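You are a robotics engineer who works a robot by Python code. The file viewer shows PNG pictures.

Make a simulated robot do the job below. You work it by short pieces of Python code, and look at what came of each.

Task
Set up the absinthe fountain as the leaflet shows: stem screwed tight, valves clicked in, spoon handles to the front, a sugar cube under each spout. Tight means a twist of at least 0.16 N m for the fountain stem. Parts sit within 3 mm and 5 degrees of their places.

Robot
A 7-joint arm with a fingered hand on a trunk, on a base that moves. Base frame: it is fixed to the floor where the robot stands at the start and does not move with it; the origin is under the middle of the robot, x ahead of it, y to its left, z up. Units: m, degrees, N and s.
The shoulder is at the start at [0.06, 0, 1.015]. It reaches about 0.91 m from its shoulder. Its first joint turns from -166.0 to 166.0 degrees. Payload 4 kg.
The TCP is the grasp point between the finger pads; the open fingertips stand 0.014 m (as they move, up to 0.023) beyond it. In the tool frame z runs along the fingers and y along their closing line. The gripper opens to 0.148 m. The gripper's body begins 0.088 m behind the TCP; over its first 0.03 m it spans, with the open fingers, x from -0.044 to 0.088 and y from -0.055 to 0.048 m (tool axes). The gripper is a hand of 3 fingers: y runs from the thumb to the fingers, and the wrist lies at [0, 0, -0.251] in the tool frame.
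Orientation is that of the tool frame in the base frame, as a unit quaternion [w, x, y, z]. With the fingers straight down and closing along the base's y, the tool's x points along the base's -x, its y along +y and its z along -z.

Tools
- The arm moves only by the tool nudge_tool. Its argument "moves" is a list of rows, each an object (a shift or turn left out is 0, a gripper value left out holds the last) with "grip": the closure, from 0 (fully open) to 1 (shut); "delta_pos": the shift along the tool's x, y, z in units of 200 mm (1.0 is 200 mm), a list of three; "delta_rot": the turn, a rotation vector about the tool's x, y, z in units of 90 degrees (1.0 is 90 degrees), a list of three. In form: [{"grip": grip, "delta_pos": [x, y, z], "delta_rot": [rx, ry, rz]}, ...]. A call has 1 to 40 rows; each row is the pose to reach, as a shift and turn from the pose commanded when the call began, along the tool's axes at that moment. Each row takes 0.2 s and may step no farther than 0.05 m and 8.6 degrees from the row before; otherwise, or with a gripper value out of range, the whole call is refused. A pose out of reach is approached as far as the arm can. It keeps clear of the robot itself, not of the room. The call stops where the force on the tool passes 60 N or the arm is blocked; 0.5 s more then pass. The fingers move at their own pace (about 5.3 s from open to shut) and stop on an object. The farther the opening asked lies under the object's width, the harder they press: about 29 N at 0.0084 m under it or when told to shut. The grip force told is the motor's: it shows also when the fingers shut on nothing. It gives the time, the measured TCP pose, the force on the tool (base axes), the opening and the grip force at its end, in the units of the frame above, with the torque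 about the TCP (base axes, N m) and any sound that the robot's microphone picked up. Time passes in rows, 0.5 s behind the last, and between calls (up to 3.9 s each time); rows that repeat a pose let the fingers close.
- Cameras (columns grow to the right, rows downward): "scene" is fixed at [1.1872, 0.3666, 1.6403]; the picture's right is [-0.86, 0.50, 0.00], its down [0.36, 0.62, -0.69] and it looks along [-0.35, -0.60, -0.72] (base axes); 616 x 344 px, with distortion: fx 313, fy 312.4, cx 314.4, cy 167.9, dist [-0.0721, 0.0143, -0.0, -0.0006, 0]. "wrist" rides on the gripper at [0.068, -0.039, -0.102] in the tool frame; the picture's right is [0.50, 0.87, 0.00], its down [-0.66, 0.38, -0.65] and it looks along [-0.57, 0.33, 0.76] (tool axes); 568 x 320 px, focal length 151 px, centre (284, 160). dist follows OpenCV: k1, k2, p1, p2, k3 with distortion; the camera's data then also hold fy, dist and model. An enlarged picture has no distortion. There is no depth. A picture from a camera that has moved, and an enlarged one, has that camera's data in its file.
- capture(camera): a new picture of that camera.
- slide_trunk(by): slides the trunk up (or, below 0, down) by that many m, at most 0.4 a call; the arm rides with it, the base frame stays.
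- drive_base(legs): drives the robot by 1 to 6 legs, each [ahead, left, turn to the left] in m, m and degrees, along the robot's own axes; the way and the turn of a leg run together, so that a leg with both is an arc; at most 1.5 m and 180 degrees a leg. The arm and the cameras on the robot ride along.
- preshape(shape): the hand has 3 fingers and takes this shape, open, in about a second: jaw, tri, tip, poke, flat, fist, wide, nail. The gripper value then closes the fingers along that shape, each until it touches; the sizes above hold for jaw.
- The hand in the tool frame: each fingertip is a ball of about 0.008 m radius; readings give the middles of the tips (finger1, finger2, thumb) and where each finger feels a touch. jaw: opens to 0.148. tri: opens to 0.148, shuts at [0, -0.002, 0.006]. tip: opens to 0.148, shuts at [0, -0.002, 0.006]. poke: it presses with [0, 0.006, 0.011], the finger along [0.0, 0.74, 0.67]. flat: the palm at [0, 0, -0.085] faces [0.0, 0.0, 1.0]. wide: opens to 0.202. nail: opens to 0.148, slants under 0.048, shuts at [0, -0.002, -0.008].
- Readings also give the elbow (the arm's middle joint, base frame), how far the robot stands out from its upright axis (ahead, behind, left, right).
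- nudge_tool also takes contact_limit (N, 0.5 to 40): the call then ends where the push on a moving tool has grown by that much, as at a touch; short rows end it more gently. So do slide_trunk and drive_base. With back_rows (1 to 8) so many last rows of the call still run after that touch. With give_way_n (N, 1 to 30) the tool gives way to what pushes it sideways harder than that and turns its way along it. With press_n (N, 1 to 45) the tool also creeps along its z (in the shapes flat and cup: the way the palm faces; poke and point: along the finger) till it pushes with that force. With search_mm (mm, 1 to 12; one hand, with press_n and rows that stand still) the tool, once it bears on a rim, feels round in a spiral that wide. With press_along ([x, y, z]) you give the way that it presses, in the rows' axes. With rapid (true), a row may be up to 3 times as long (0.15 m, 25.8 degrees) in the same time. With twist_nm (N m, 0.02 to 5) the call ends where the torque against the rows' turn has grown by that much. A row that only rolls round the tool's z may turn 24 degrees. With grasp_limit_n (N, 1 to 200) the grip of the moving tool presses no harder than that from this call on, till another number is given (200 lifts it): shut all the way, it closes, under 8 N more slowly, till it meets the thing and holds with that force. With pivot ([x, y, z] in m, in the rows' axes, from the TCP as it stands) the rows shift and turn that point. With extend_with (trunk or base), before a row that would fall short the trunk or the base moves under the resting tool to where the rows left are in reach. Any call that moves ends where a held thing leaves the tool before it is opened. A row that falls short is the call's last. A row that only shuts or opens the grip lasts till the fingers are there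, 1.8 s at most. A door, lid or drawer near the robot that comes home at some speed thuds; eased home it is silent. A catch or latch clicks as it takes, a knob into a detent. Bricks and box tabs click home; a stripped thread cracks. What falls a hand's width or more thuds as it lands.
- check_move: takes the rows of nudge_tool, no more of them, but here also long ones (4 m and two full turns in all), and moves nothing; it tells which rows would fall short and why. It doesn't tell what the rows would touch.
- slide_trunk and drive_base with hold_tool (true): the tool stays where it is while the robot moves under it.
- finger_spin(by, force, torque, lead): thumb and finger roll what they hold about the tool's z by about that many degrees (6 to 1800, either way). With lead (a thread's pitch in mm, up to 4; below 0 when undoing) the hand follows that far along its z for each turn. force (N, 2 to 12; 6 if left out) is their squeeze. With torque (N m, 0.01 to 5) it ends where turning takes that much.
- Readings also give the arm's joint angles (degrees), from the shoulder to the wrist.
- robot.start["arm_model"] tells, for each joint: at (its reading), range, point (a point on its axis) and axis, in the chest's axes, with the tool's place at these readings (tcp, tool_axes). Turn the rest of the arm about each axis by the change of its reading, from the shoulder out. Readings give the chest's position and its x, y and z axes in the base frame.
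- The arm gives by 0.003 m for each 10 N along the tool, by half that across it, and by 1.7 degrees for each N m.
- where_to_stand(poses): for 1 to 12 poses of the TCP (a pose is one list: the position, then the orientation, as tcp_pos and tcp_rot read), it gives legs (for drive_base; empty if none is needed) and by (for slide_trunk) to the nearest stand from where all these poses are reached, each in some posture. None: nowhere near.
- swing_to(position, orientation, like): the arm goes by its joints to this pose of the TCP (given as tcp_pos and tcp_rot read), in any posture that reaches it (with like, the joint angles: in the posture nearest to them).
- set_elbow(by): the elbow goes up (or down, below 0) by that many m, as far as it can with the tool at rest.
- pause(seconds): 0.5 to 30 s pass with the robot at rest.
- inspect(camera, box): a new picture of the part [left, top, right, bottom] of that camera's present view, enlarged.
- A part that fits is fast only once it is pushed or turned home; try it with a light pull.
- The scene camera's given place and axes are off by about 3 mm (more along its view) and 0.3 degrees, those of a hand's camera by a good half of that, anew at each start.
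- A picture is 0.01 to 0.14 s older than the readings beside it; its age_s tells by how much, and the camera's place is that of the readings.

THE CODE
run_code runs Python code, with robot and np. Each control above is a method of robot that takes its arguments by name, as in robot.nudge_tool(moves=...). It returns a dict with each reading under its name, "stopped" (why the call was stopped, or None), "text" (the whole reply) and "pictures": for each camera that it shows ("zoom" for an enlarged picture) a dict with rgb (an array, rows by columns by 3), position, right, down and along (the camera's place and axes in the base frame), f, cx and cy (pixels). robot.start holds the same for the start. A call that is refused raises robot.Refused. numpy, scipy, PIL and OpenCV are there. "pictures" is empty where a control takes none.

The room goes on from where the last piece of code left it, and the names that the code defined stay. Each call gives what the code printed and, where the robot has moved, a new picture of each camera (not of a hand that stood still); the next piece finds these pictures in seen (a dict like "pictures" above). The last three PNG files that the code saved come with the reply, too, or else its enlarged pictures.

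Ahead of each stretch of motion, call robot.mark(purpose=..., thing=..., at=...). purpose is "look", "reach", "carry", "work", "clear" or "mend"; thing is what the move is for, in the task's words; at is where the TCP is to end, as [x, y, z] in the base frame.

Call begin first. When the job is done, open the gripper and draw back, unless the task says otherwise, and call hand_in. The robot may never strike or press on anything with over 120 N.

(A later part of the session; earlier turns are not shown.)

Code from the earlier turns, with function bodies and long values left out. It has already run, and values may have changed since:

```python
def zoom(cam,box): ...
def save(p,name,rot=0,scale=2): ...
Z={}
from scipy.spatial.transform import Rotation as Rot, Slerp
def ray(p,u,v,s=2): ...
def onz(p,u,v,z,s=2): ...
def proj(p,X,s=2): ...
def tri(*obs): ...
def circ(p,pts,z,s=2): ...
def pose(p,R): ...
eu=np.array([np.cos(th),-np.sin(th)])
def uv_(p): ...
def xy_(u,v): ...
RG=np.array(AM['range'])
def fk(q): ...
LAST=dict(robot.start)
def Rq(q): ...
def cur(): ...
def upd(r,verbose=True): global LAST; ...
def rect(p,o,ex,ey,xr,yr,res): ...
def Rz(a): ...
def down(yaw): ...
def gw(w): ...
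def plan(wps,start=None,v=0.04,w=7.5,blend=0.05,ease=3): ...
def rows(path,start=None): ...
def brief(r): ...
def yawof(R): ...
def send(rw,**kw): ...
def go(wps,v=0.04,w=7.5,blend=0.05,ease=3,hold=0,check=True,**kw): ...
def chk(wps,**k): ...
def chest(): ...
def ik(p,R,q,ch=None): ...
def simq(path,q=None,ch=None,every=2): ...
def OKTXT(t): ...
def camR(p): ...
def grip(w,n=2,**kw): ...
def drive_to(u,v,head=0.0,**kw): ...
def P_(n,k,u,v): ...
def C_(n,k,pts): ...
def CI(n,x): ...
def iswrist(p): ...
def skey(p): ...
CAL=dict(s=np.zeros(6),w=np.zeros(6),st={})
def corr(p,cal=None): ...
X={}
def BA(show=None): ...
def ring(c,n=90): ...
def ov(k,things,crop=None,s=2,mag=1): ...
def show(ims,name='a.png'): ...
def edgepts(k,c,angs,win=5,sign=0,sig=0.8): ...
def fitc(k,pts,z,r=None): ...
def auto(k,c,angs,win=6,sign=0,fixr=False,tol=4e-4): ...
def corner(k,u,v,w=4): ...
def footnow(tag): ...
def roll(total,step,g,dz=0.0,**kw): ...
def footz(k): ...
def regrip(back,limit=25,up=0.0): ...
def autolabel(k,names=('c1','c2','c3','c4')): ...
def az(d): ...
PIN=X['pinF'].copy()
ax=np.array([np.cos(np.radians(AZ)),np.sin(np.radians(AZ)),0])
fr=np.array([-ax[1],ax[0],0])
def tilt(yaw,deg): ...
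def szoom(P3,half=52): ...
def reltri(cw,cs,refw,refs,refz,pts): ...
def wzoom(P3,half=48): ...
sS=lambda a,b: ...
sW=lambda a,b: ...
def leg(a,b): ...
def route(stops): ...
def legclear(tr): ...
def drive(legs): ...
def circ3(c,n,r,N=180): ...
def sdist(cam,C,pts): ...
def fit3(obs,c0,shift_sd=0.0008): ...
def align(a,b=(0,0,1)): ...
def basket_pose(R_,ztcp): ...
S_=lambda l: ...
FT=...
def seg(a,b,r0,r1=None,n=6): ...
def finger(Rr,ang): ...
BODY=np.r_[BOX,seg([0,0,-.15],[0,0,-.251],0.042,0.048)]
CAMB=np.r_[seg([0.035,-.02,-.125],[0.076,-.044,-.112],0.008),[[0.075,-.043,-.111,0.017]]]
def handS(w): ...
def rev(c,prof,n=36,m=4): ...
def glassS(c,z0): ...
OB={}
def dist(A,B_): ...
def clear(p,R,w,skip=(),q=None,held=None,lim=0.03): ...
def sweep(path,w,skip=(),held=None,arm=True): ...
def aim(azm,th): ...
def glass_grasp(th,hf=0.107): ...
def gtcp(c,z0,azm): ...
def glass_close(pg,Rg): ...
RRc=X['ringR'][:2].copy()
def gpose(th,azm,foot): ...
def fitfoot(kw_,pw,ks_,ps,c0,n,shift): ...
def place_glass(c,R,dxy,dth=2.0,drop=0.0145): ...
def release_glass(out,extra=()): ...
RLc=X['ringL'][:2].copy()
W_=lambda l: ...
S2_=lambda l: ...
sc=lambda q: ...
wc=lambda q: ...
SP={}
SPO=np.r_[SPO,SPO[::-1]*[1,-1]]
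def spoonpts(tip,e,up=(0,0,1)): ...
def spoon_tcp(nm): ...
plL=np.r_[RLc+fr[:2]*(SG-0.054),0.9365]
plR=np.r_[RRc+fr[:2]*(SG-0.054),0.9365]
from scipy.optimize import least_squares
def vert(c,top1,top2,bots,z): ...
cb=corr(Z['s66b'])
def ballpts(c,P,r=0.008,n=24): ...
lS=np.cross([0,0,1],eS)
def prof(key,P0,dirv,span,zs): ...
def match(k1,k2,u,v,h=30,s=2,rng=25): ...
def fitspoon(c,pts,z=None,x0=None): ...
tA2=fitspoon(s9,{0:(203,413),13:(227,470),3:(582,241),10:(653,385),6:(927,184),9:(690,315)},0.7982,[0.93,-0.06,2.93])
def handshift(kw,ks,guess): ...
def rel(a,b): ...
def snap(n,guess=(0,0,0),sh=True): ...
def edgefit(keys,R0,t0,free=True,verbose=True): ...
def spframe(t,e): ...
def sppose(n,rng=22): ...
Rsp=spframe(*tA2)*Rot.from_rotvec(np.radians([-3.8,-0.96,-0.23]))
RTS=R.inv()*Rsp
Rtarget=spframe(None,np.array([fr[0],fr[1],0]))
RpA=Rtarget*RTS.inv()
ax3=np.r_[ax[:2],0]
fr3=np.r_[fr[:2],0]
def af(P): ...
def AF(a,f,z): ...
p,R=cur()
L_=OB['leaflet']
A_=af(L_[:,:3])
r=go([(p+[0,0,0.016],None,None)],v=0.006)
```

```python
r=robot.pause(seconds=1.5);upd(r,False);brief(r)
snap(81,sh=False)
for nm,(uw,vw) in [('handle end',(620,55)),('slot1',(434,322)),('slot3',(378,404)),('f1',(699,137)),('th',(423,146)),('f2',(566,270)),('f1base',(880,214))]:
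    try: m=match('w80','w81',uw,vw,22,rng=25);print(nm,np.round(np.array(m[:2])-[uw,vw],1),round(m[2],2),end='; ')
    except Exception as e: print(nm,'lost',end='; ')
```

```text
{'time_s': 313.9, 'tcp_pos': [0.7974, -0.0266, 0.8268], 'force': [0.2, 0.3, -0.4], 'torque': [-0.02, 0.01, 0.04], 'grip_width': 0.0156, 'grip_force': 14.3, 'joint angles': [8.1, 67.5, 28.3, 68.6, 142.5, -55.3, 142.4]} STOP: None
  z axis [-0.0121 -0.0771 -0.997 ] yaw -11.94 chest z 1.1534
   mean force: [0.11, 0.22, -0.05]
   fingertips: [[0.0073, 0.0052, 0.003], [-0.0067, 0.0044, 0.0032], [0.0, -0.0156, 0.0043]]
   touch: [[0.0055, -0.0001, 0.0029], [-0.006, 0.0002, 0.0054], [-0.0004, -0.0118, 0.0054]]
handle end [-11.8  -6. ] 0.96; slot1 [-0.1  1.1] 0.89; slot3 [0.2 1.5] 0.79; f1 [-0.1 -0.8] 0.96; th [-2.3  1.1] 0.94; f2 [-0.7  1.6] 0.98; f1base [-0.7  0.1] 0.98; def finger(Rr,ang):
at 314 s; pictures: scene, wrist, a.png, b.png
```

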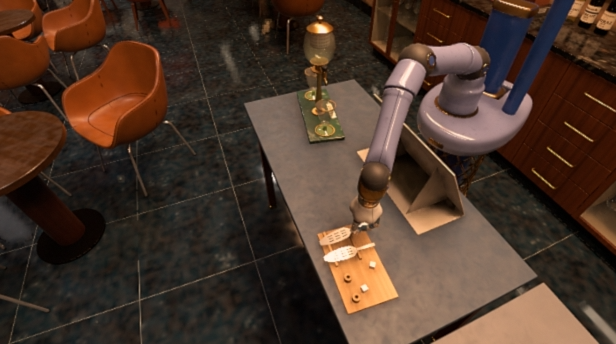

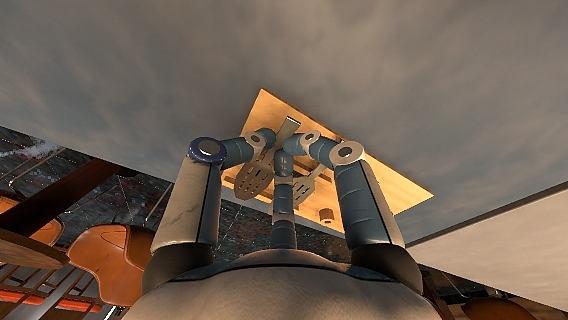

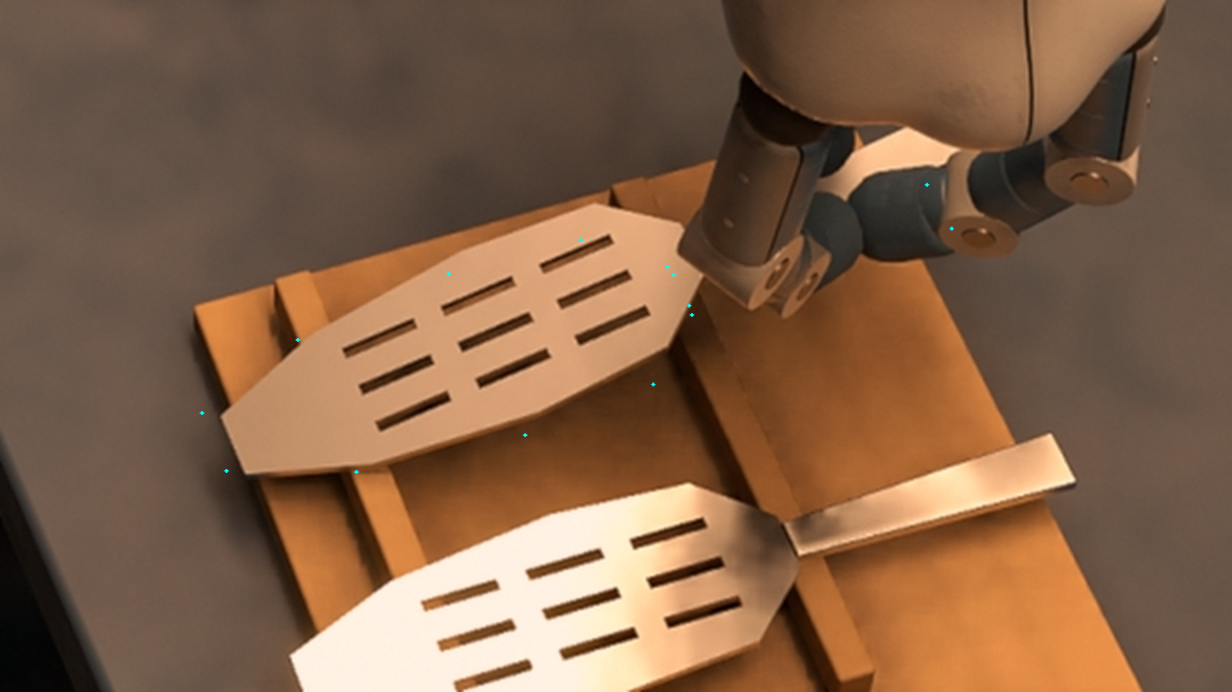

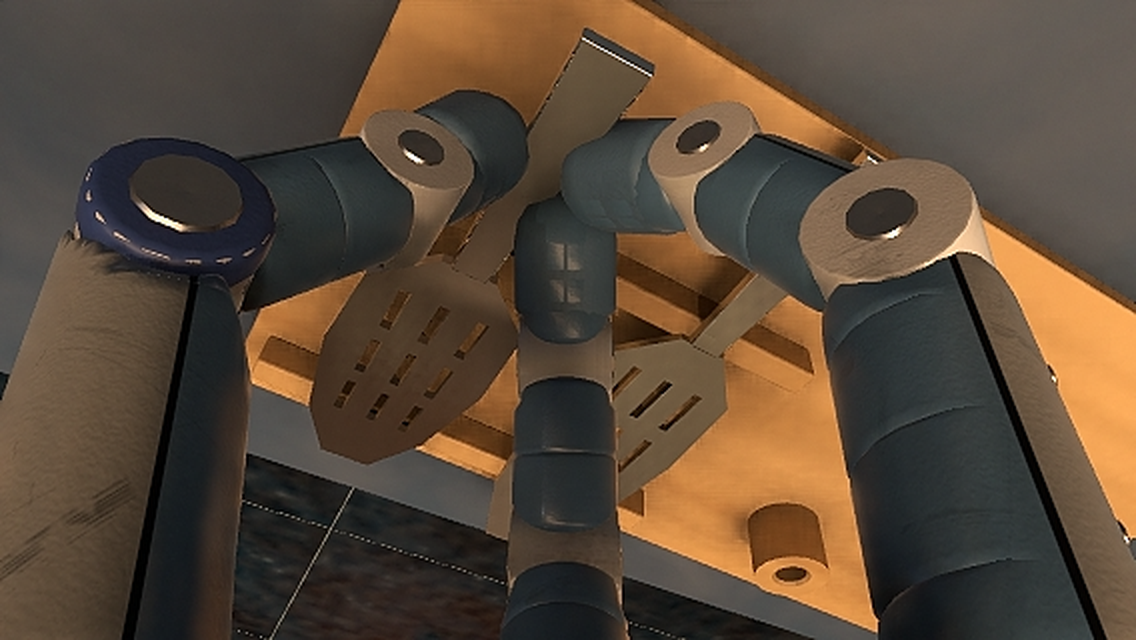

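```python
SPO3=np.c_[SPO,np.zeros(len(SPO))];SPO3[5:9,2]=0.0008
def fit6(views,x0=None,R0=None):
    """views: list of (cam,{idx:uv}); first cam fixed, others get a small free shift"""
    R0=R0 or spframe(*tA2)
    def f(x):
        R=R0*Rot.from_rotvec(x[3:6]);S=x[:3]+R.apply(SPO3);o=[]
        for k,(c,pts) in enumerate(views):
            sh=x[6:9] if k else 0
            o+=[proj(c,S[i]+sh)-uv for i,uv in pts.items()]
        return np.concatenate(o+[x[6:9]*1000])
    r_=least_squares(f,np.r_[tA2[0] if x0 is None else x0,np.zeros(6)],loss='soft_l1');x=r_.x
    print('tip',x[:3],'roll,droop,yaw',np.round(np.degrees(x[3:6])*[1,-1,1],2),'shift',np.round(x[6:]*1000,1),'rms',np.sqrt((r_.fun**2).mean()).round(2))
    return x[:3],R0*Rot.from_rotvec(x[3:6])
t,Rr=fit6([(corr(Z['s81']),{0:(221,416),13:(246,474),3:(596,204),10:(668,347),2:(458,258),11:(536,412)}),(corr(Z['w81']),{0:(323,449),13:(368,464),3:(362,274),10:(519,332),6:(583,38),7:(650,76)})])
print(t+Rr.apply(SPO3[[1,12,5,6,7]]))
print(FT)
```

```text
tip [ 0.9248 -0.0554  0.7942] roll,droop,yaw [ 0.44 10.31  0.23] shift [2.8 0.  0.6] rms 2.62
[[ 0.8984 -0.0672  0.7987]
 [ 0.9039 -0.0353  0.7984]
 [ 0.8242 -0.0418  0.8135]
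 [ 0.7664 -0.0336  0.8241]
 [ 0.7684 -0.0223  0.824 ]]
[[ 0.008   0.042  -0.039   0.0245 -0.0085]
 [ 0.0164  0.0473 -0.04    0.0322 -0.009 ]
 [ 0.026   0.0527 -0.0411  0.0407 -0.0097]
 [ 0.0495  0.0637 -0.0463  0.0589 -0.012 ]
 [ 0.082   0.0662 -0.0485  0.0776 -0.0158]]
at 314 s; pictures: none, as the robot has not moved
```

```python
p,R=cur();robot.mark(purpose='mend',thing='spoon',at=[float(x) for x in p-[0,0,0.021]])
r=go([(p+[-0.003,0.0005,-0.021],None,None)],v=0.007)
snap(82,sh=False)
try: sppose(82,40)
except Exception as e: print(e)
print(np.round((np.array(r['touch'])-r['fingertips'])*1000,1))
```

```text
{'time_s': 315.3, 'tcp_pos': [0.7955, -0.0278, 0.8052], 'force': [-0.4, 0.4, 1.7], 'torque': [-0.05, -0.01, -0.01], 'grip_width': 0.0138, 'grip_force': 14.1, 'joint angles': [7.7, 69.8, 27.5, 68.0, 141.8, -53.5, 142.9]} STOP: None
  z axis [-0.0123 -0.0791 -0.9968] yaw -11.94 chest z 1.1534
   fingertips: [[0.0063, 0.0049, 0.0029], [-0.006, 0.0046, 0.0017], [-0.0003, -0.014, 0.0067]]
   touch: [-, [-0.0032, 0.0032, 0.0029], [0.0, -0.0087, 0.0052]]
   joints allow a turn about the tool's z of: [40.0, -330.0]
82 roll(finger side down +),droop,yaw [ 0.76 -2.04  0.34] grasp pt shift [-3.13  0.19 -0.66] rms 5.83
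Traceback (most recent call last):
  File "code144", line 6, in <module>
    print(np.round((np.array(r['touch'])-r['fingertips'])*1000,1))
                    ~~~~~~~~^^^^^^^^^^^^
ValueError: setting an array element with a sequence. The requested array has an inhomogeneous shape after 1 dimensions. The detected shape was (3,) + inhomogeneous part.
at 315 s; pictures: scene, wrist, a.png, b.png
```

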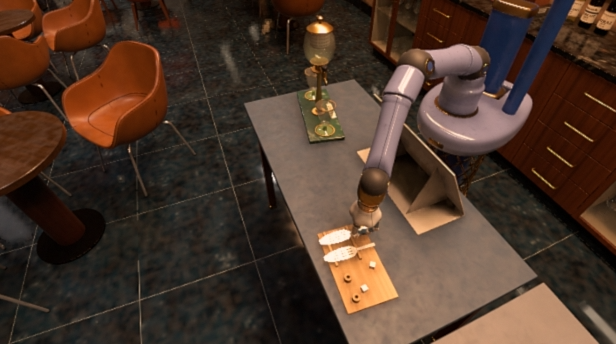

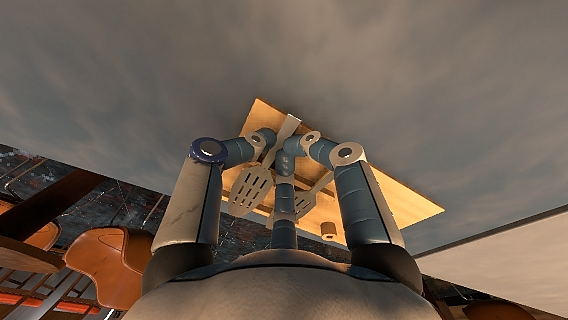

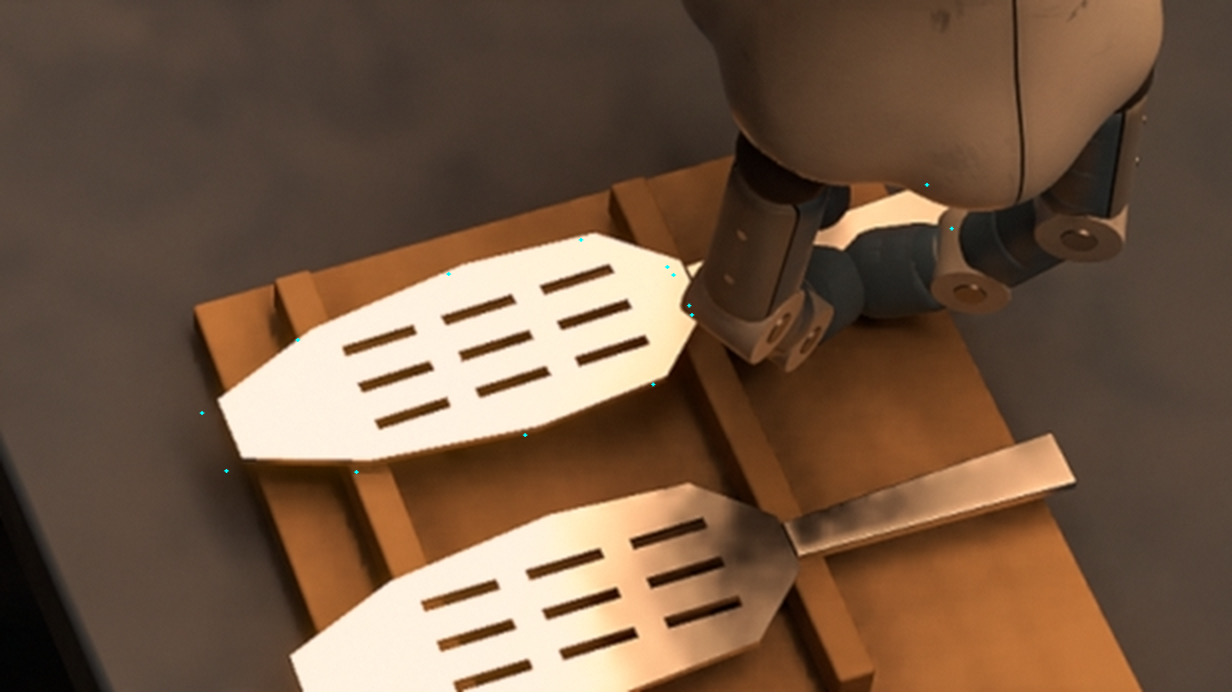

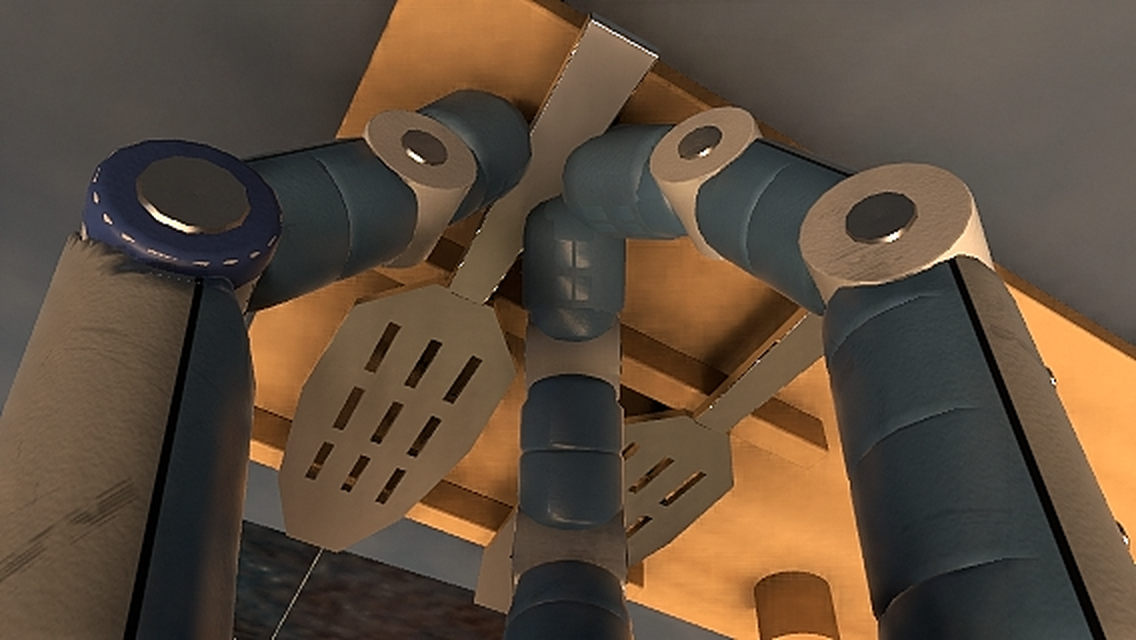

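```python
def rel2(a,b,pts=[('end',(655,58)),('slot1',(426,364)),('slot3',(355,474)),('f1',(700,141)),('th',(425,147)),('f2',(574,265))],rng=25):
    for nm,(uw,vw) in pts:
        try: m=match(a,b,uw,vw,22,rng=rng);print(nm,np.round(np.array(m[:2])-[uw,vw],1),round(m[2],2),end='; ')
        except Exception as e: print(nm,'lost',end='; ')
    print()
r=send([dict(grip=1.0,delta_pos=[0,0,-0.0005/0.2])],grasp_limit_n=22)
snap(83,sh=False);rel2('w82','w83')
if not r['stopped'] and r['grip_force']>15:
    p,R=cur();robot.mark(purpose='carry',thing='spoon',at=[float(x) for x in plR])
    r=go([(p+[0,0,0.006],None,None)],v=0.004)
    snap(84,sh=False);rel2('w83','w84');print(cur()[0]-p)
    show([ov('w83',[])],'c.png')
```

```text
{'time_s': 316.0, 'tcp_pos': [0.7943, -0.0266, 0.806], 'force': [0.6, 0.0, 2.3], 'torque': [-0.05, -0.05, 0.06], 'grip_width': 0.0133, 'grip_force': 22.1, 'joint angles': [7.6, 69.5, 27.5, 68.3, 141.7, -53.4, 143.1]} STOP: None
  z axis [-0.0104 -0.0793 -0.9968] yaw -12.05 chest z 1.1534
   fingertips: [[0.0053, 0.0048, 0.0023], [-0.0046, 0.0035, 0.0007], [-0.0009, -0.0089, 0.0024]]
   touch: [-, -, [0.002, -0.0095, 0.0099]]
   joints allow a turn about the tool's z of: [40.0, -330.0]
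end [ -2.2 -21.3] 0.78; slot1 [-7.9  5.1] 0.95; slot3 [ 11.7 -23.4] 0.79; f1 [-5.1 -0.2] 0.95; th lost; f2 [-6.9 -2.2] 0.94; 
{'time_s': 317.0, 'tcp_pos': [0.7959, -0.0266, 0.8104], 'force': [0.3, -0.6, 1.0], 'torque': [0.01, -0.03, 0.06], 'grip_width': 0.0126, 'grip_force': 22.0, 'joint angles': [7.8, 68.9, 27.7, 68.7, 141.9, -53.8, 143.0]} STOP: None
  z axis [-0.0123 -0.0791 -0.9968] yaw -11.94 chest z 1.1534
   fingertips: [[0.0052, 0.003, 0.0015], [-0.0046, 0.0035, 0.0007], [-0.0009, -0.0089, 0.0024]]
   touch: [-, -, [0.0032, -0.0082, 0.0098]]
   joints allow a turn about the tool's z of: [40.0, -330.0]
end [-1.9 12.1] 0.82; slot1 [ -5.4 -16.4] 0.87; slot3 [-24.2  -0.1] 0.76; f1 [-7.4 -1.1] 0.95; th [ 0.2 -0.5] 0.96; f2 [-4.9 -0.1] 0.97; 
[0.0016 0.     0.0044]
at 317 s; pictures: scene, wrist, a.png, b.png, c.png
```

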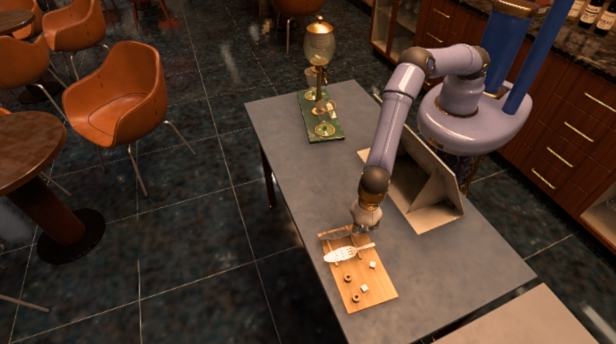

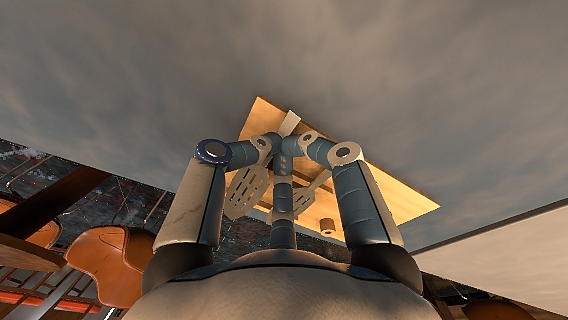

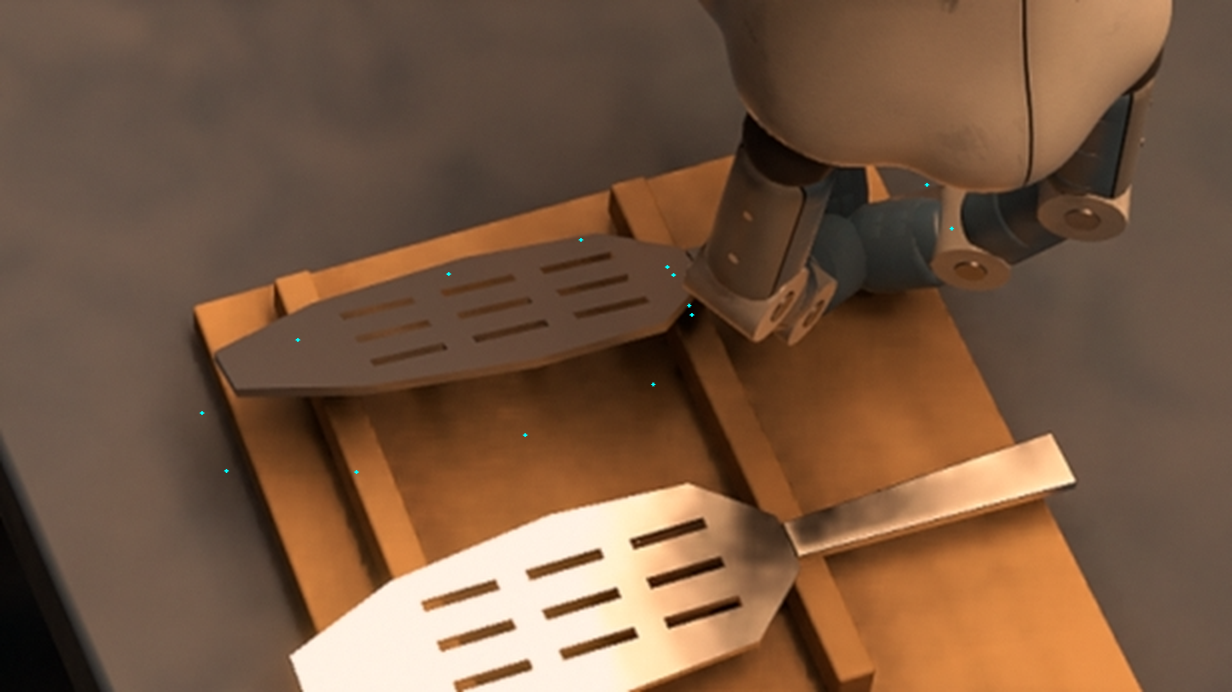

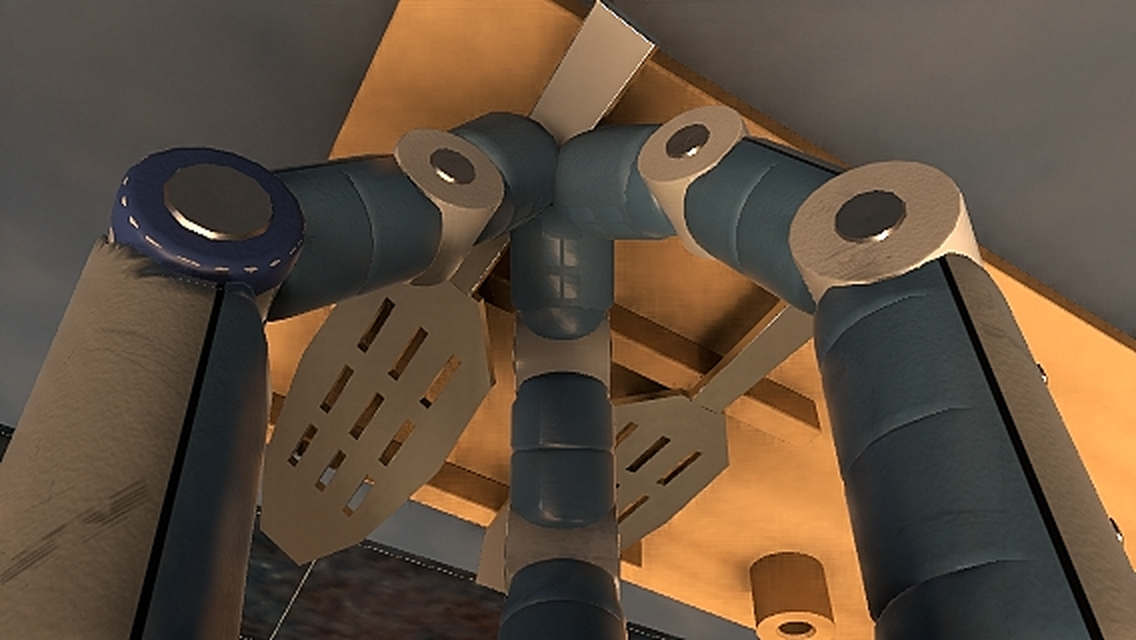

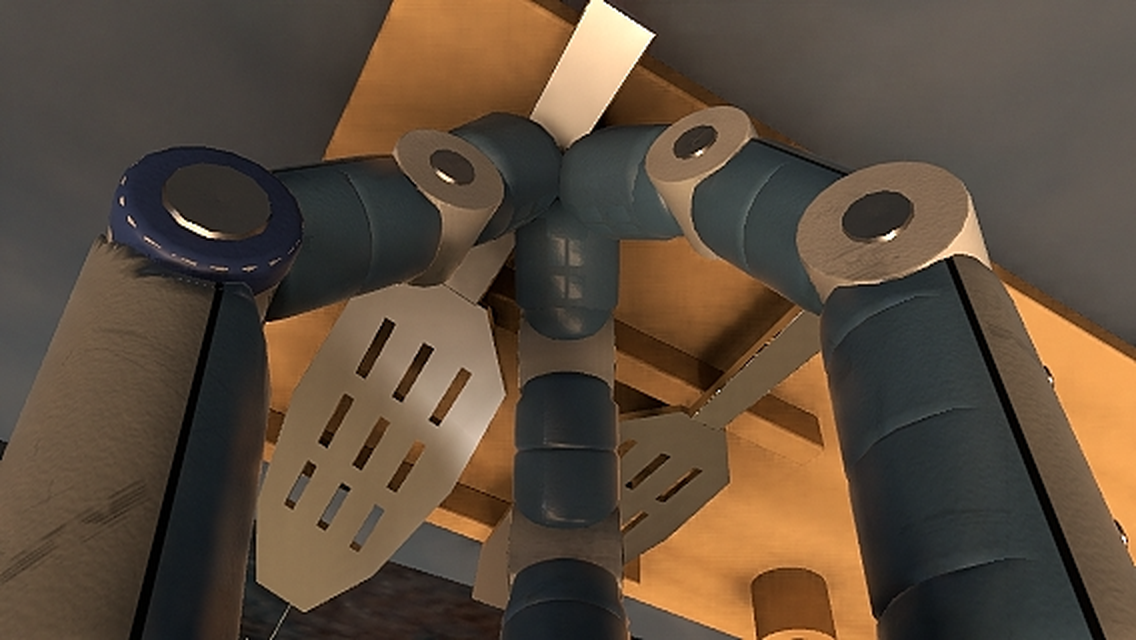

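```python
r=robot.pause(seconds=2.5);upd(r,False);brief(r)
t,Rr=fit6([(corr(Z['s84']),{0:(217,355),13:(236,390),3:(601,233),10:(668,325),11:(536,362)}),(corr(Z['w84']),{0:(262,533),13:(300,565),3:(357,298),10:(491,385),6:(597,5),7:(652,46)})])
p,R=cur();print('thumb touch in spoon frame',Rr.inv().apply(p+R.apply(r['touch'][2])-t))
robot.mark(purpose='mend',thing='spoon',at=[float(x) for x in p+[0,0,0.008]])
r=go([(p+[0,0,0.007],None,None),(p+[0,0,0.009],None,gw(0.024))],v=0.002,blend=0.001,grasp_limit_n=6)
snap(85,sh=False)
```

```text
{'time_s': 319.5, 'tcp_pos': [0.796, -0.0266, 0.8104], 'force': [0.6, 0.5, 1.1], 'torque': [-0.02, -0.03, 0.01], 'grip_width': 0.0126, 'grip_force': 22.1, 'joint angles': [7.9, 68.9, 27.7, 68.6, 141.9, -53.8, 142.9]} STOP: None
  z axis [-0.0124 -0.079  -0.9968] yaw -12.05 chest z 1.1534
   mean force: [0.34, 0.38, 0.48]
   fingertips: [[0.0052, 0.003, 0.0015], [-0.0046, 0.0035, 0.0007], [-0.0009, -0.0089, 0.0024]]
   touch: [-, -, [0.0031, -0.0081, 0.0104]]
tip [ 0.9227 -0.0619  0.811 ] roll,droop,yaw [-23.92  -5.01  -1.73] shift [ 1.5 -0.3  0.2] rms 5.26
thumb touch in spoon frame [0.1347 0.0023 0.0013]
{'time_s': 321.3, 'tcp_pos': [0.7954, -0.0263, 0.8194], 'force': [0.2, 0.4, -1.0], 'torque': [0.0, 0.0, 0.03], 'grip_width': 0.0249, 'grip_force': 0.1, 'joint angles': [8.0, 67.9, 28.1, 68.9, 142.2, -54.6, 142.8]} STOP: None
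  z axis [-0.0122 -0.0771 -0.997 ] yaw -12.05 chest z 1.1534
   fingertips: [[0.0163, 0.0096, 0.0064], [-0.0178, 0.0093, 0.0064], [-0.001, -0.0203, 0.0053]]
   joints allow a turn about the tool's z of: [40.0, -330.0]
at 321 s; pictures: scene, wrist, a.png, b.png
```

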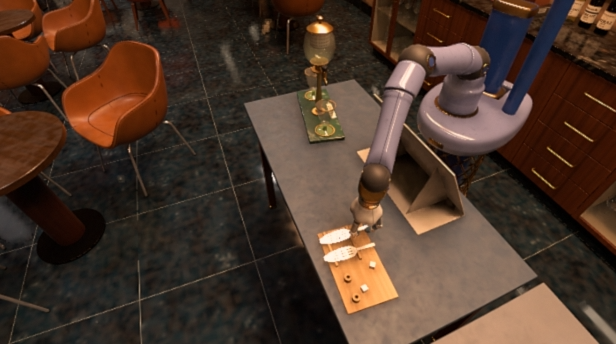

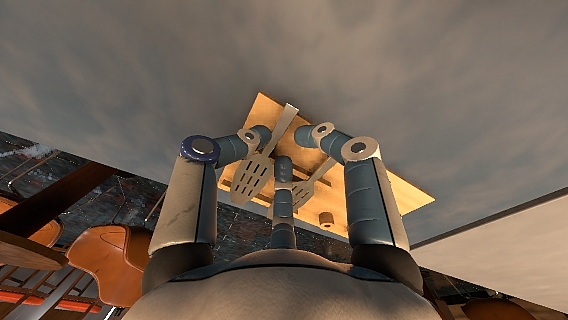

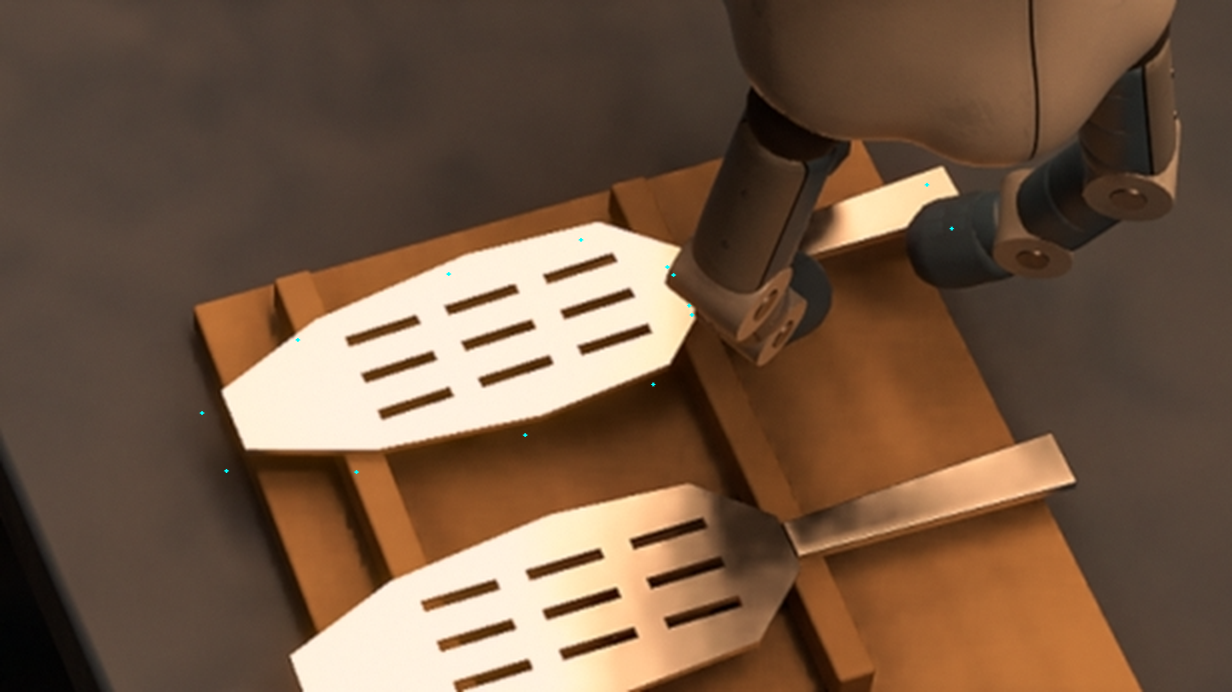

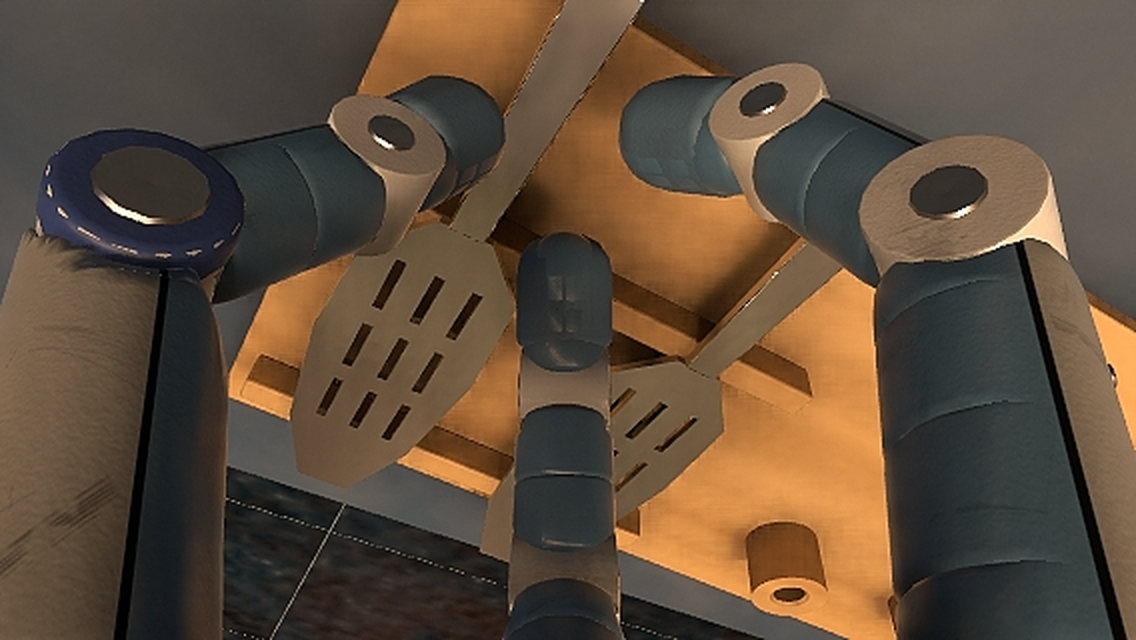

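```python
tA3=fitspoon(corr(Z['s85']),{0:(222,392),13:(246,449),3:(599,222),10:(669,366),6:(943,166),11:(541,415)},0.7982,[0.93,-0.06,2.93]);print(tA3,az(tA3[1]))
for nm,(t,e) in (('A',tA3),('B',SP['B'])): print(nm,'tip uv',uv_(t),'end uv',uv_(t+0.1625*e),'wrist uv',uv_(t+0.40*e))
print('PIN uv',uv_(PIN),'plL',uv_(plL),'plR',uv_(plR),'wristL',uv_(plL+0.25*fr3),'wristR',uv_(plR+0.25*fr3))
print(np.round([uv_(x) for x in OB['leaflet'][OB['leaflet'][:,2]>1.03][[0,-1]]],3),len(OB['leaflet']),BODY.round(3),CAMB.round(3))
print({k:X[k] for k in ('bd1','bd2','rail')})
for j in robot.start['arm_model']['joints'] if 'joints' in robot.start['arm_model'] else robot.start['arm_model']: print(j)
```

```text
rms px 1.01
(array([ 0.923 , -0.0582,  0.7982]), array([-0.984,  0.178,  0.   ])) 169.74380801832396
A tip uv [0.5547 0.8405] end uv [0.3923 0.8475] wrist uv [0.155  0.8576]
B tip uv [0.5653 0.8996] end uv [0.4032 0.9117] wrist uv [0.1664 0.9294]
PIN uv [0.2992 0.2246] plL [0.2461 0.3735] plR [0.1904 0.1088] wristL [0.0015 0.4251] wristR [-0.0542  0.1604]
[[0.21  0.505]
 [0.21  0.935]] 420 [[-0.044 -0.048 -0.136  0.   ]
 [-0.044 -0.048 -0.128  0.   ]
 [-0.044 -0.048 -0.119  0.   ]
 ...
 [ 0.     0.    -0.211  0.046]
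 [ 0.     0.    -0.231  0.047]
 [ 0.     0.    -0.251  0.048]] [[ 0.035 -0.02  -0.125  0.008]
 [ 0.043 -0.025 -0.122  0.008]
 [ 0.051 -0.03  -0.12   0.008]
 [ 0.06  -0.034 -0.117  0.008]
 [ 0.068 -0.039 -0.115  0.008]
 [ 0.076 -0.044 -0.112  0.008]
 [ 0.075 -0.043 -0.111  0.017]]
{'bd1': array([0.8215, 0.1942, 0.7869]), 'bd2': array([ 0.7663, -0.0592,  0.7872]), 'rail': array([0.8495, 0.0494, 0.7962])}
at
range
point
axis
slides
tcp
tool_axes
at 321 s; pictures: none, as the robot has not moved
```

```python
s5=corr(Z['s85']);ZR=0.7955
far=[onz(s5,274,281,ZR),onz(s5,309,271,ZR),onz(cb,324,530,ZR),onz(cb,361,520,ZR)]
near=[onz(s5,608,184,ZR),onz(s5,644,176,ZR),onz(cb,684,421,ZR),onz(cb,719,410,ZR)]
tB,eB=SP['B'];lB=np.cross([0,0,1],eB)
sl=lambda P,t=tB,e=eB:np.round([(P-t)@e*1000,(P-t)@np.cross([0,0,1],e)*1000],1)
print('far',[sl(P) for P in far]);print('near',[sl(P) for P in near]);print('board',sl(X['bd1']),sl(X['bd2']),sl(onz(s5,195,305,0.7865)))
print('A tip',[sl(P) for P in spoonpts(*tA3)[[0,13,6,7]]])
def thumbpose(tip,e,beta,tau,s,n,w):
    """TCP pose with the thumb centre at (s,n) of the spoon (tip's lower edge at `tip`), inclined by beta"""
    b=np.radians(beta);a=e*np.cos(b)+np.array([0,0,np.sin(b)]);nn=-e*np.sin(b)+np.array([0,0,np.cos(b)])
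    R=aim(az(-e),tau);c=tip+s*a+n*nn;return c-R.apply([0,-(w/2+0.008),0.006]),R
for nm,(t,e),dr in (('A',tA3,0.022),('B',SP['B'],0.028)):
    tip=np.r_[(t+dr*e)[:2],0.7865]
    for beta,tau,s,n in [(0,25,0.175,0.004),(0,30,0.175,0.004),(7,30,0.15,-0.0095),(25,30,0.138,-0.0085),(50,35,0.125,-0.0085)]:
        p_,R_=thumbpose(tip,e,beta,tau,s,n,0.024)
        for q0 in ([8,68,28,69,142,-54,52],):
            q,err=ik(p_,R_,q0);print(nm,beta,tau,p_.round(3),np.round(q),round(err,1),clear(p_,R_,0.024,q=q,lim=0.06))
```

```text
far [array([25.4, 89.7]), array([33.2, 89.8]), array([ 24.8, -29.5]), array([ 32.3, -29.8])]
near [array([100.3,  90.3]), array([108.3,  89.8]), array([100.1, -30.1]), array([107.6, -30. ])]
board [ 158.3 -165.8] [159.1  93.5] [ 9.9 94.7]
A tip [array([ 5.9, 66.7]), array([ 6.4, 52.7]), array([168.4,  70.6]), array([168.8,  59.2])]
A 0 25 [ 0.744 -0.026  0.804] [-128.   50.  -74.   40.  164. -115.  172.] 158.2 {'body-leaflet': 7.7}
A 0 30 [ 0.743 -0.026  0.806] [-129.   50.  -74.   39.  164. -115.  172.] 173.6 {'body-leaflet': -9.1}
A 7 30 [ 0.768 -0.03   0.811] [-129.   49.  -75.   36.  164. -115.  172.] 163.2 {'body-leaflet': 12.6}
A 25 30 [ 0.789 -0.034  0.852] [-129.   55.  -75.   39.  164. -115.  172.] 151.4 {'body-leaflet': 36.7}
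A 50 35 [ 0.829 -0.041  0.893] [-130.   57.  -76.   35.  164. -115.  172.] 146.1 {}
B 0 25 [0.758 0.038 0.804] [-132.   45.  -71.   33.  164. -115.  172.] 179.5 {'body-leaflet': 12.4}
B 0 30 [0.757 0.038 0.806] [-133.   46.  -72.   32.  164. -115.  172.] 192.2 {'body-leaflet': -4.9}
B 7 30 [0.781 0.033 0.811] [-133.   45.  -73.   29.  164. -115.  172.] 182.3 {'body-leaflet': 17.3}
B 25 30 [0.802 0.029 0.852] [-132.   50.  -73.   32.  164. -115.  172.] 173.3 {'body-leaflet': 41.4}
B 50 35 [0.842 0.02  0.893] [-133.   53.  -75.   29.  164. -115.  172.] 167.8 {}
at 321 s; pictures: none, as the robot has not moved
```

```python
print(RG.T)
cp0,cR0=chest()
def chest_at(u,v,h,z=1.1534): return np.r_[xy_(u,v),z],Rz(h).as_matrix()
print('origin uv',uv_([0,0]),'eu az',az(np.r_[eu,0]))
t,e=tA3;tip=np.r_[(t+0.028*e)[:2],0.7865]
seq=[thumbpose(tip,e,*a,0.024) for a in [(0,20,0.174,0.003),(7,25,0.15,-0.0095),(25,30,0.138,-0.0085),(50,35,0.125,-0.0085)]]
for q0 in ([8,68,28,69,142,-54,-128],[8,68,28,69,-38,54,52]):
    q=q0
    for p_,R_ in seq:
        q,err=ik(p_,R_,q);print(p_.round(3),np.round(q),round(err,1),clear(p_,R_,0.024,q=q,lim=0.06))
GL=np.r_[RLc[:2],0.929];GRr=np.r_[RRc[:2],0.929]
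for nm,G in (('L',GL),('R',GRr)):
    P=[]
    for tau in (85,100):
        R_=aim(az(-fr3),tau);x,y,z_,w_=R_.as_quat()
        for f_ in (0.07,0.14): P.append([float(v) for v in np.r_[G+f_*fr3+[0,0,0.004],w_,x,y,z_]])
    o=robot.where_to_stand(poses=P);print(nm,o['text'])
```

```text
[[-164.  -84. -147.    2. -164. -115. -172.]
 [ 164.  118.  147.  147.  164.  115.  172.]]
origin uv [-0.3677  0.7728] eu az -7.8
[ 0.741 -0.025  0.802] [-103.   -6.   -0.   56.   43.  -45.   68.] 0.2 {'body-leaflet': 23.1, 'arm-leaflet': -48.0}
[ 0.763 -0.029  0.809] [-103.   -5.   -1.   55.   39.  -47.   68.] 0.0 {'body-leaflet': 25.8, 'arm-leaflet': -47.1}
[ 0.783 -0.033  0.852] [-103.   -1.    1.   57.   38.  -45.   68.] 0.0 {'body-leaflet': 31.1, 'arm-leaflet': -50.4}
[ 0.823 -0.04   0.893] [-104.    3.    3.   54.   37.  -46.   65.] 0.0 {'arm-leaflet': -31.6}
[ 0.741 -0.025  0.802] [ 26. 118.  89.  92. 122. -40.  69.] 232.2 {'body-leaflet': 23.1}
[ 0.763 -0.029  0.809] [ 27. 118.  89.  92. 104. -40.  86.] 235.5 {'body-leaflet': 25.8}
[ 0.783 -0.033  0.852] [ 27. 118.  89.  89.  96. -42.  92.] 210.9 {'body-leaflet': 31.1}
[ 0.823 -0.04   0.893] [ 29. 118.  89.  85.  91. -43.  94.] 201.6 {}
L legs: []
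by: 0.0
R legs: []
by: 0.0
at 321 s; pictures: scene, wrist
```

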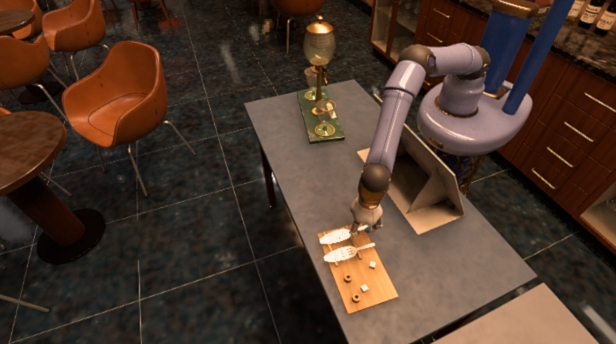

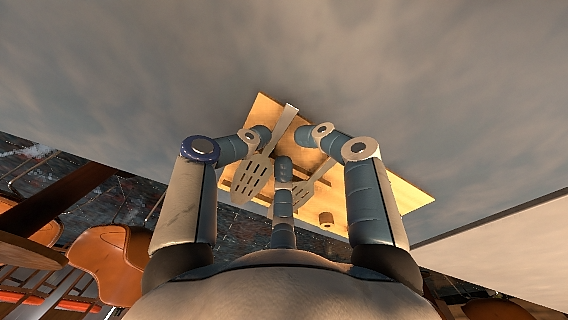

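```python
def jac(q):
    a,b,_=fk(q);J=np.zeros((6,7))
    for i in range(7):
        d=np.zeros(7);d[i]=0.01;a2,b2,_=fk(q+d);J[:3,i]=(a2-a)/np.radians(0.01);J[3:,i]=0.3*Rot.from_matrix(b2@b.T).as_rotvec()/np.radians(0.01)
    return a,b,J
def ik(p,R,q,ch=None,it=60):
    cp,cR=ch or chest();pl=cR.T@(p-cp);Rl=cR.T@R.as_matrix();q=np.clip(np.array(q,float),RG[:,0],RG[:,1])
    for _ in range(it):
        a,b,J=jac(q);e_=np.r_[pl-a,0.3*Rot.from_matrix(Rl@b.T).as_rotvec()]
        if np.linalg.norm(e_)<2e-4: break
        for _k in range(2):
            dq=np.degrees(J.T@np.linalg.solve(J@J.T+1e-4*np.eye(6),e_));blk=((q>=RG[:,1])&(dq>0))|((q<=RG[:,0])&(dq<0))
            if not blk.any(): break
            J[:,blk]=0
        dq*=min(1,15/max(1e-9,np.abs(dq).max()));q=np.clip(q+dq,RG[:,0],RG[:,1])
    return q,np.linalg.norm(e_)*1000
def fam(p,R,ch=None,n=30,w=0.024,seed=0):
    rs=np.random.RandomState(seed);out=[];cp,cR=ch or chest()
    for _ in range(n):
        q,err=ik(p,R,RG[:,0]*0.8+rs.rand(7)*(RG[:,1]-RG[:,0])*0.8,ch)
        if err<1:
            pts=fk(q)[2]@cR.T+cp;A=np.r_[seg(pts[1],pts[3],0.06,n=12),seg(pts[3],pts[5],0.055,0.048,n=12)]
            out.append((round(float(dist(A,OB['leaflet']))*1000),q.round(),np.r_[uv_(pts[3]),pts[3][2]].round(2)))
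    for o in sorted(out,key=lambda o:-o[0]): print(o)
print(fk(LAST['joint angles'])[2]@cR0.T+cp0)
fam(*seq[1])
```

```text
[[ 0.2542 -0.2017  0.9917]
 [ 0.2542 -0.2017  1.1536]
 [ 0.2048 -0.2448  1.2305]
 [ 0.1208 -0.3603  1.4214]
 [ 0.2213 -0.3985  1.4434]
 [ 0.4375 -0.4355  1.4267]
 [ 0.4987 -0.4458  1.3943]]
(22, array([-114.,   33.,  -34.,   55.,   65.,  -90.,   91.]), array([0.24, 0.59, 1.22]))
(21, array([-113.,   32.,  -33.,   55., -116.,   29.,  -89.]), array([0.24, 0.58, 1.21]))
(20, array([-111.,   28.,  -29.,   55.,   62.,  -96.,   89.]), array([0.25, 0.57, 1.19]))
(19, array([-144.,   53.,  -75.,   55.,  -97.,   -7.,  -77.]), array([0.19, 0.72, 1.32]))
(15, array([-162.,   54.,  -98.,   55.,  -82.,  -22.,  -81.]), array([0.14, 0.79, 1.32]))
(15, array([-162.,   54.,  -98.,   55.,  -83.,  -22.,  -80.]), array([0.14, 0.79, 1.32]))
(12, array([-106.,   15.,  -17.,   55.,   53., -108.,   81.]), array([0.24, 0.54, 1.12]))
(11, array([-106.,   14.,  -17.,   55.,   53., -109.,   81.]), array([0.24, 0.54, 1.12]))
(0, array([-105.,   10.,  -14.,   55., -130.,   50., -102.]), array([0.24, 0.54, 1.1 ]))
(-9, array([ 164.,   36., -144.,   55.,  -88.,  -60.,  -48.]), array([0.04, 0.91, 1.24]))
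(-9, array([ 164.,   36., -144.,   55.,  -88.,  -59.,  -48.]), array([0.04, 0.91, 1.24]))
(-44, array([-103.,   -8.,    1.,   55., -144.,   64., -115.]), array([0.21, 0.54, 1.  ]))
(-45, array([161., -34., 147.,  55., 138.,  64., 169.]), array([-0.  ,  0.81,  0.9 ]))
at 321 s; pictures: none, as the robot has not moved
```

```python
q0=np.array(robot.start['arm_model']['at'],float)
a,b,pts=fk(np.array(LAST['joint angles']));print(a@cR0.T+cp0,pts[3]@cR0.T+cp0,LAST['elbow'],cur()[0])
fam(*seq[1])
```

```text
[ 0.7972 -0.0269  0.8211] [ 0.576  -0.1603  1.2504] [0.5771, -0.1606, 1.2508] [ 0.7954 -0.0263  0.8194]
(22, array([ 29.,  75.,  56., 104.,  68., -59., -73.]), array([0.24, 0.59, 1.22]))
(21, array([-164.,  -62., -143.,  104.,   78.,  -41.,  -66.]), array([0.22, 0.65, 1.28]))
(20, array([-146.,  -84., -114.,  104.,   63.,  -68.,  -77.]), array([0.25, 0.56, 1.17]))
(19, array([ -1.,  55.,  15., 104.,  86., -24., -61.]), array([0.18, 0.72, 1.32]))
(15, array([-19.,  54.,  -7., 104., 101.,  -9., -65.]), array([0.14, 0.79, 1.32]))
(14, array([-22.,  55., -12., 104., -71.,   6., 109.]), array([0.13, 0.8 , 1.32]))
(13, array([-27.,  55., -17., 104., -44.,   3.,  85.]), array([0.12, 0.82, 1.32]))
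(13, array([-27.,  56., -17., 104., 137.,  -3., -95.]), array([0.12, 0.82, 1.32]))
(12, array([-29.,  56., -20., 104.,  -3.,   2.,  46.]), array([0.12, 0.82, 1.31]))
(11, array([ -30.,   56.,  -21.,  104., -162.,   -2., -154.]), array([0.11, 0.83, 1.31]))
(11, array([ -31.,   57.,  -22.,  104., -145.,   -3., -171.]), array([0.11, 0.83, 1.31]))
(11, array([-29.,  56., -20., 104.,   3.,   2.,  40.]), array([0.12, 0.83, 1.31]))
(11, array([-30.,  56., -21., 104.,  21.,   3.,  23.]), array([0.11, 0.83, 1.31]))
(7, array([-37.,  59., -30., 104.,  76.,   8., -28.]), array([0.09, 0.85, 1.3 ]))
(4, array([139., -62., 144., 104.,  84.,  12., -32.]), array([0.08, 0.87, 1.29]))
(-6, array([130., -69., 131., 104., -87., -24., 147.]), array([0.05, 0.9 , 1.25]))
(-15, array([123., -78., 120., 104.,  99.,  35., -31.]), array([0.02, 0.92, 1.21]))
(-18, array([121., -82., 116., 104., 102.,  40., -29.]), array([0.01, 0.93, 1.19]))
(-45, array([ 40., 107.,  85., 104.,  47., -89., -92.]), array([0.23, 0.53, 1.05]))
at 321 s; pictures: none, as the robot has not moved
```

```python
def toolcam(pic,p,R):
    c=corr(pic);return dict(c,position=R.inv().apply(c['position']-p),right=R.inv().apply(c['right']),down=R.inv().apply(c['down']),along=R.inv().apply(c['along']))
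p,R=cur();TC=toolcam(Z['w85'],p,R);print(TC['position'],TC['along'],CAL['w'])
print('handle sides state68',[onz(TC,*u,0.005).round(4) for u in [(585,46),(650,80),(446,301),(483,314)]])
print('rail edge state70',[onz(TC,*u,0.0064).round(4) for u in [(620,334),(700,368),(410,243)]])
print('tips meet',proj(TC,[0,-0.0008,0.0015]),proj(TC,[0,-0.0008,-0.002]))
show([ov('w70',[],crop=(380,200,760,400),mag=2),ov('w70',[],crop=(540,0,780,120),mag=2)])
c0=corr(Z['w65']);Pb=onz(c0,700,200,0.787);zs=np.arange(-0.009,0.0041,0.00025);print([(round(float(z)*1000,2),int(v)) for z,v in zip(zs,prof('w65',Pb,lS,(-0.002,0.002),zs))])
```

```text
[ 0.0678 -0.0388 -0.104 ] [-0.5658  0.3284  0.7563] [ 0.0001 -0.0002 -0.0003 -0.0013  0.0008 -0.001 ]
handle sides state68 [array([ 0.0238, -0.0102,  0.005 ]), array([0.024 , 0.0014, 0.005 ]), array([-0.0358, -0.0063,  0.005 ]), array([-0.0354,  0.0016,  0.005 ])]
rail edge state70 [array([-0.0278,  0.0291,  0.0064]), array([-0.0281,  0.0497,  0.0064]), array([-0.0267, -0.0178,  0.0064])]
tips meet [560.8718 195.2922] [560.7222 207.8965]
[(-9.0, 59), (-8.75, 59), (-8.5, 59), (-8.25, 59), (-8.0, 59), (-7.75, 58), (-7.5, 58), (-7.25, 58), (-7.0, 56), (-6.75, 55), (-6.5, 53), (-6.25, 51), (-6.0, 50), (-5.75, 49), (-5.5, 49), (-5.25, 49), (-5.0, 49), (-4.75, 49), (-4.5, 49), (-4.25, 49), (-4.0, 50), (-3.75, 50), (-3.5, 50), (-3.25, 51), (-3.0, 51), (-2.75, 51), (-2.5, 51), (-2.25, 51), (-2.0, 50), (-1.75, 50), (-1.5, 49), (-1.25, 47), (-1.0, 47), (-0.75, 48), (-0.5, 53), (-0.25, 63), (0.0, 72), (0.25, 81), (0.5, 87), (0.75, 92), (1.0, 95), (1.25, 99), (1.5, 103), (1.75, 106), (2.0, 107), (2.25, 107), (2.5, 105), (2.75, 100), (3.0, 95), (3.25, 91), (3.5, 87), (3.75, 83), (4.0, 79)]
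at 321 s; pictures: a.png
```

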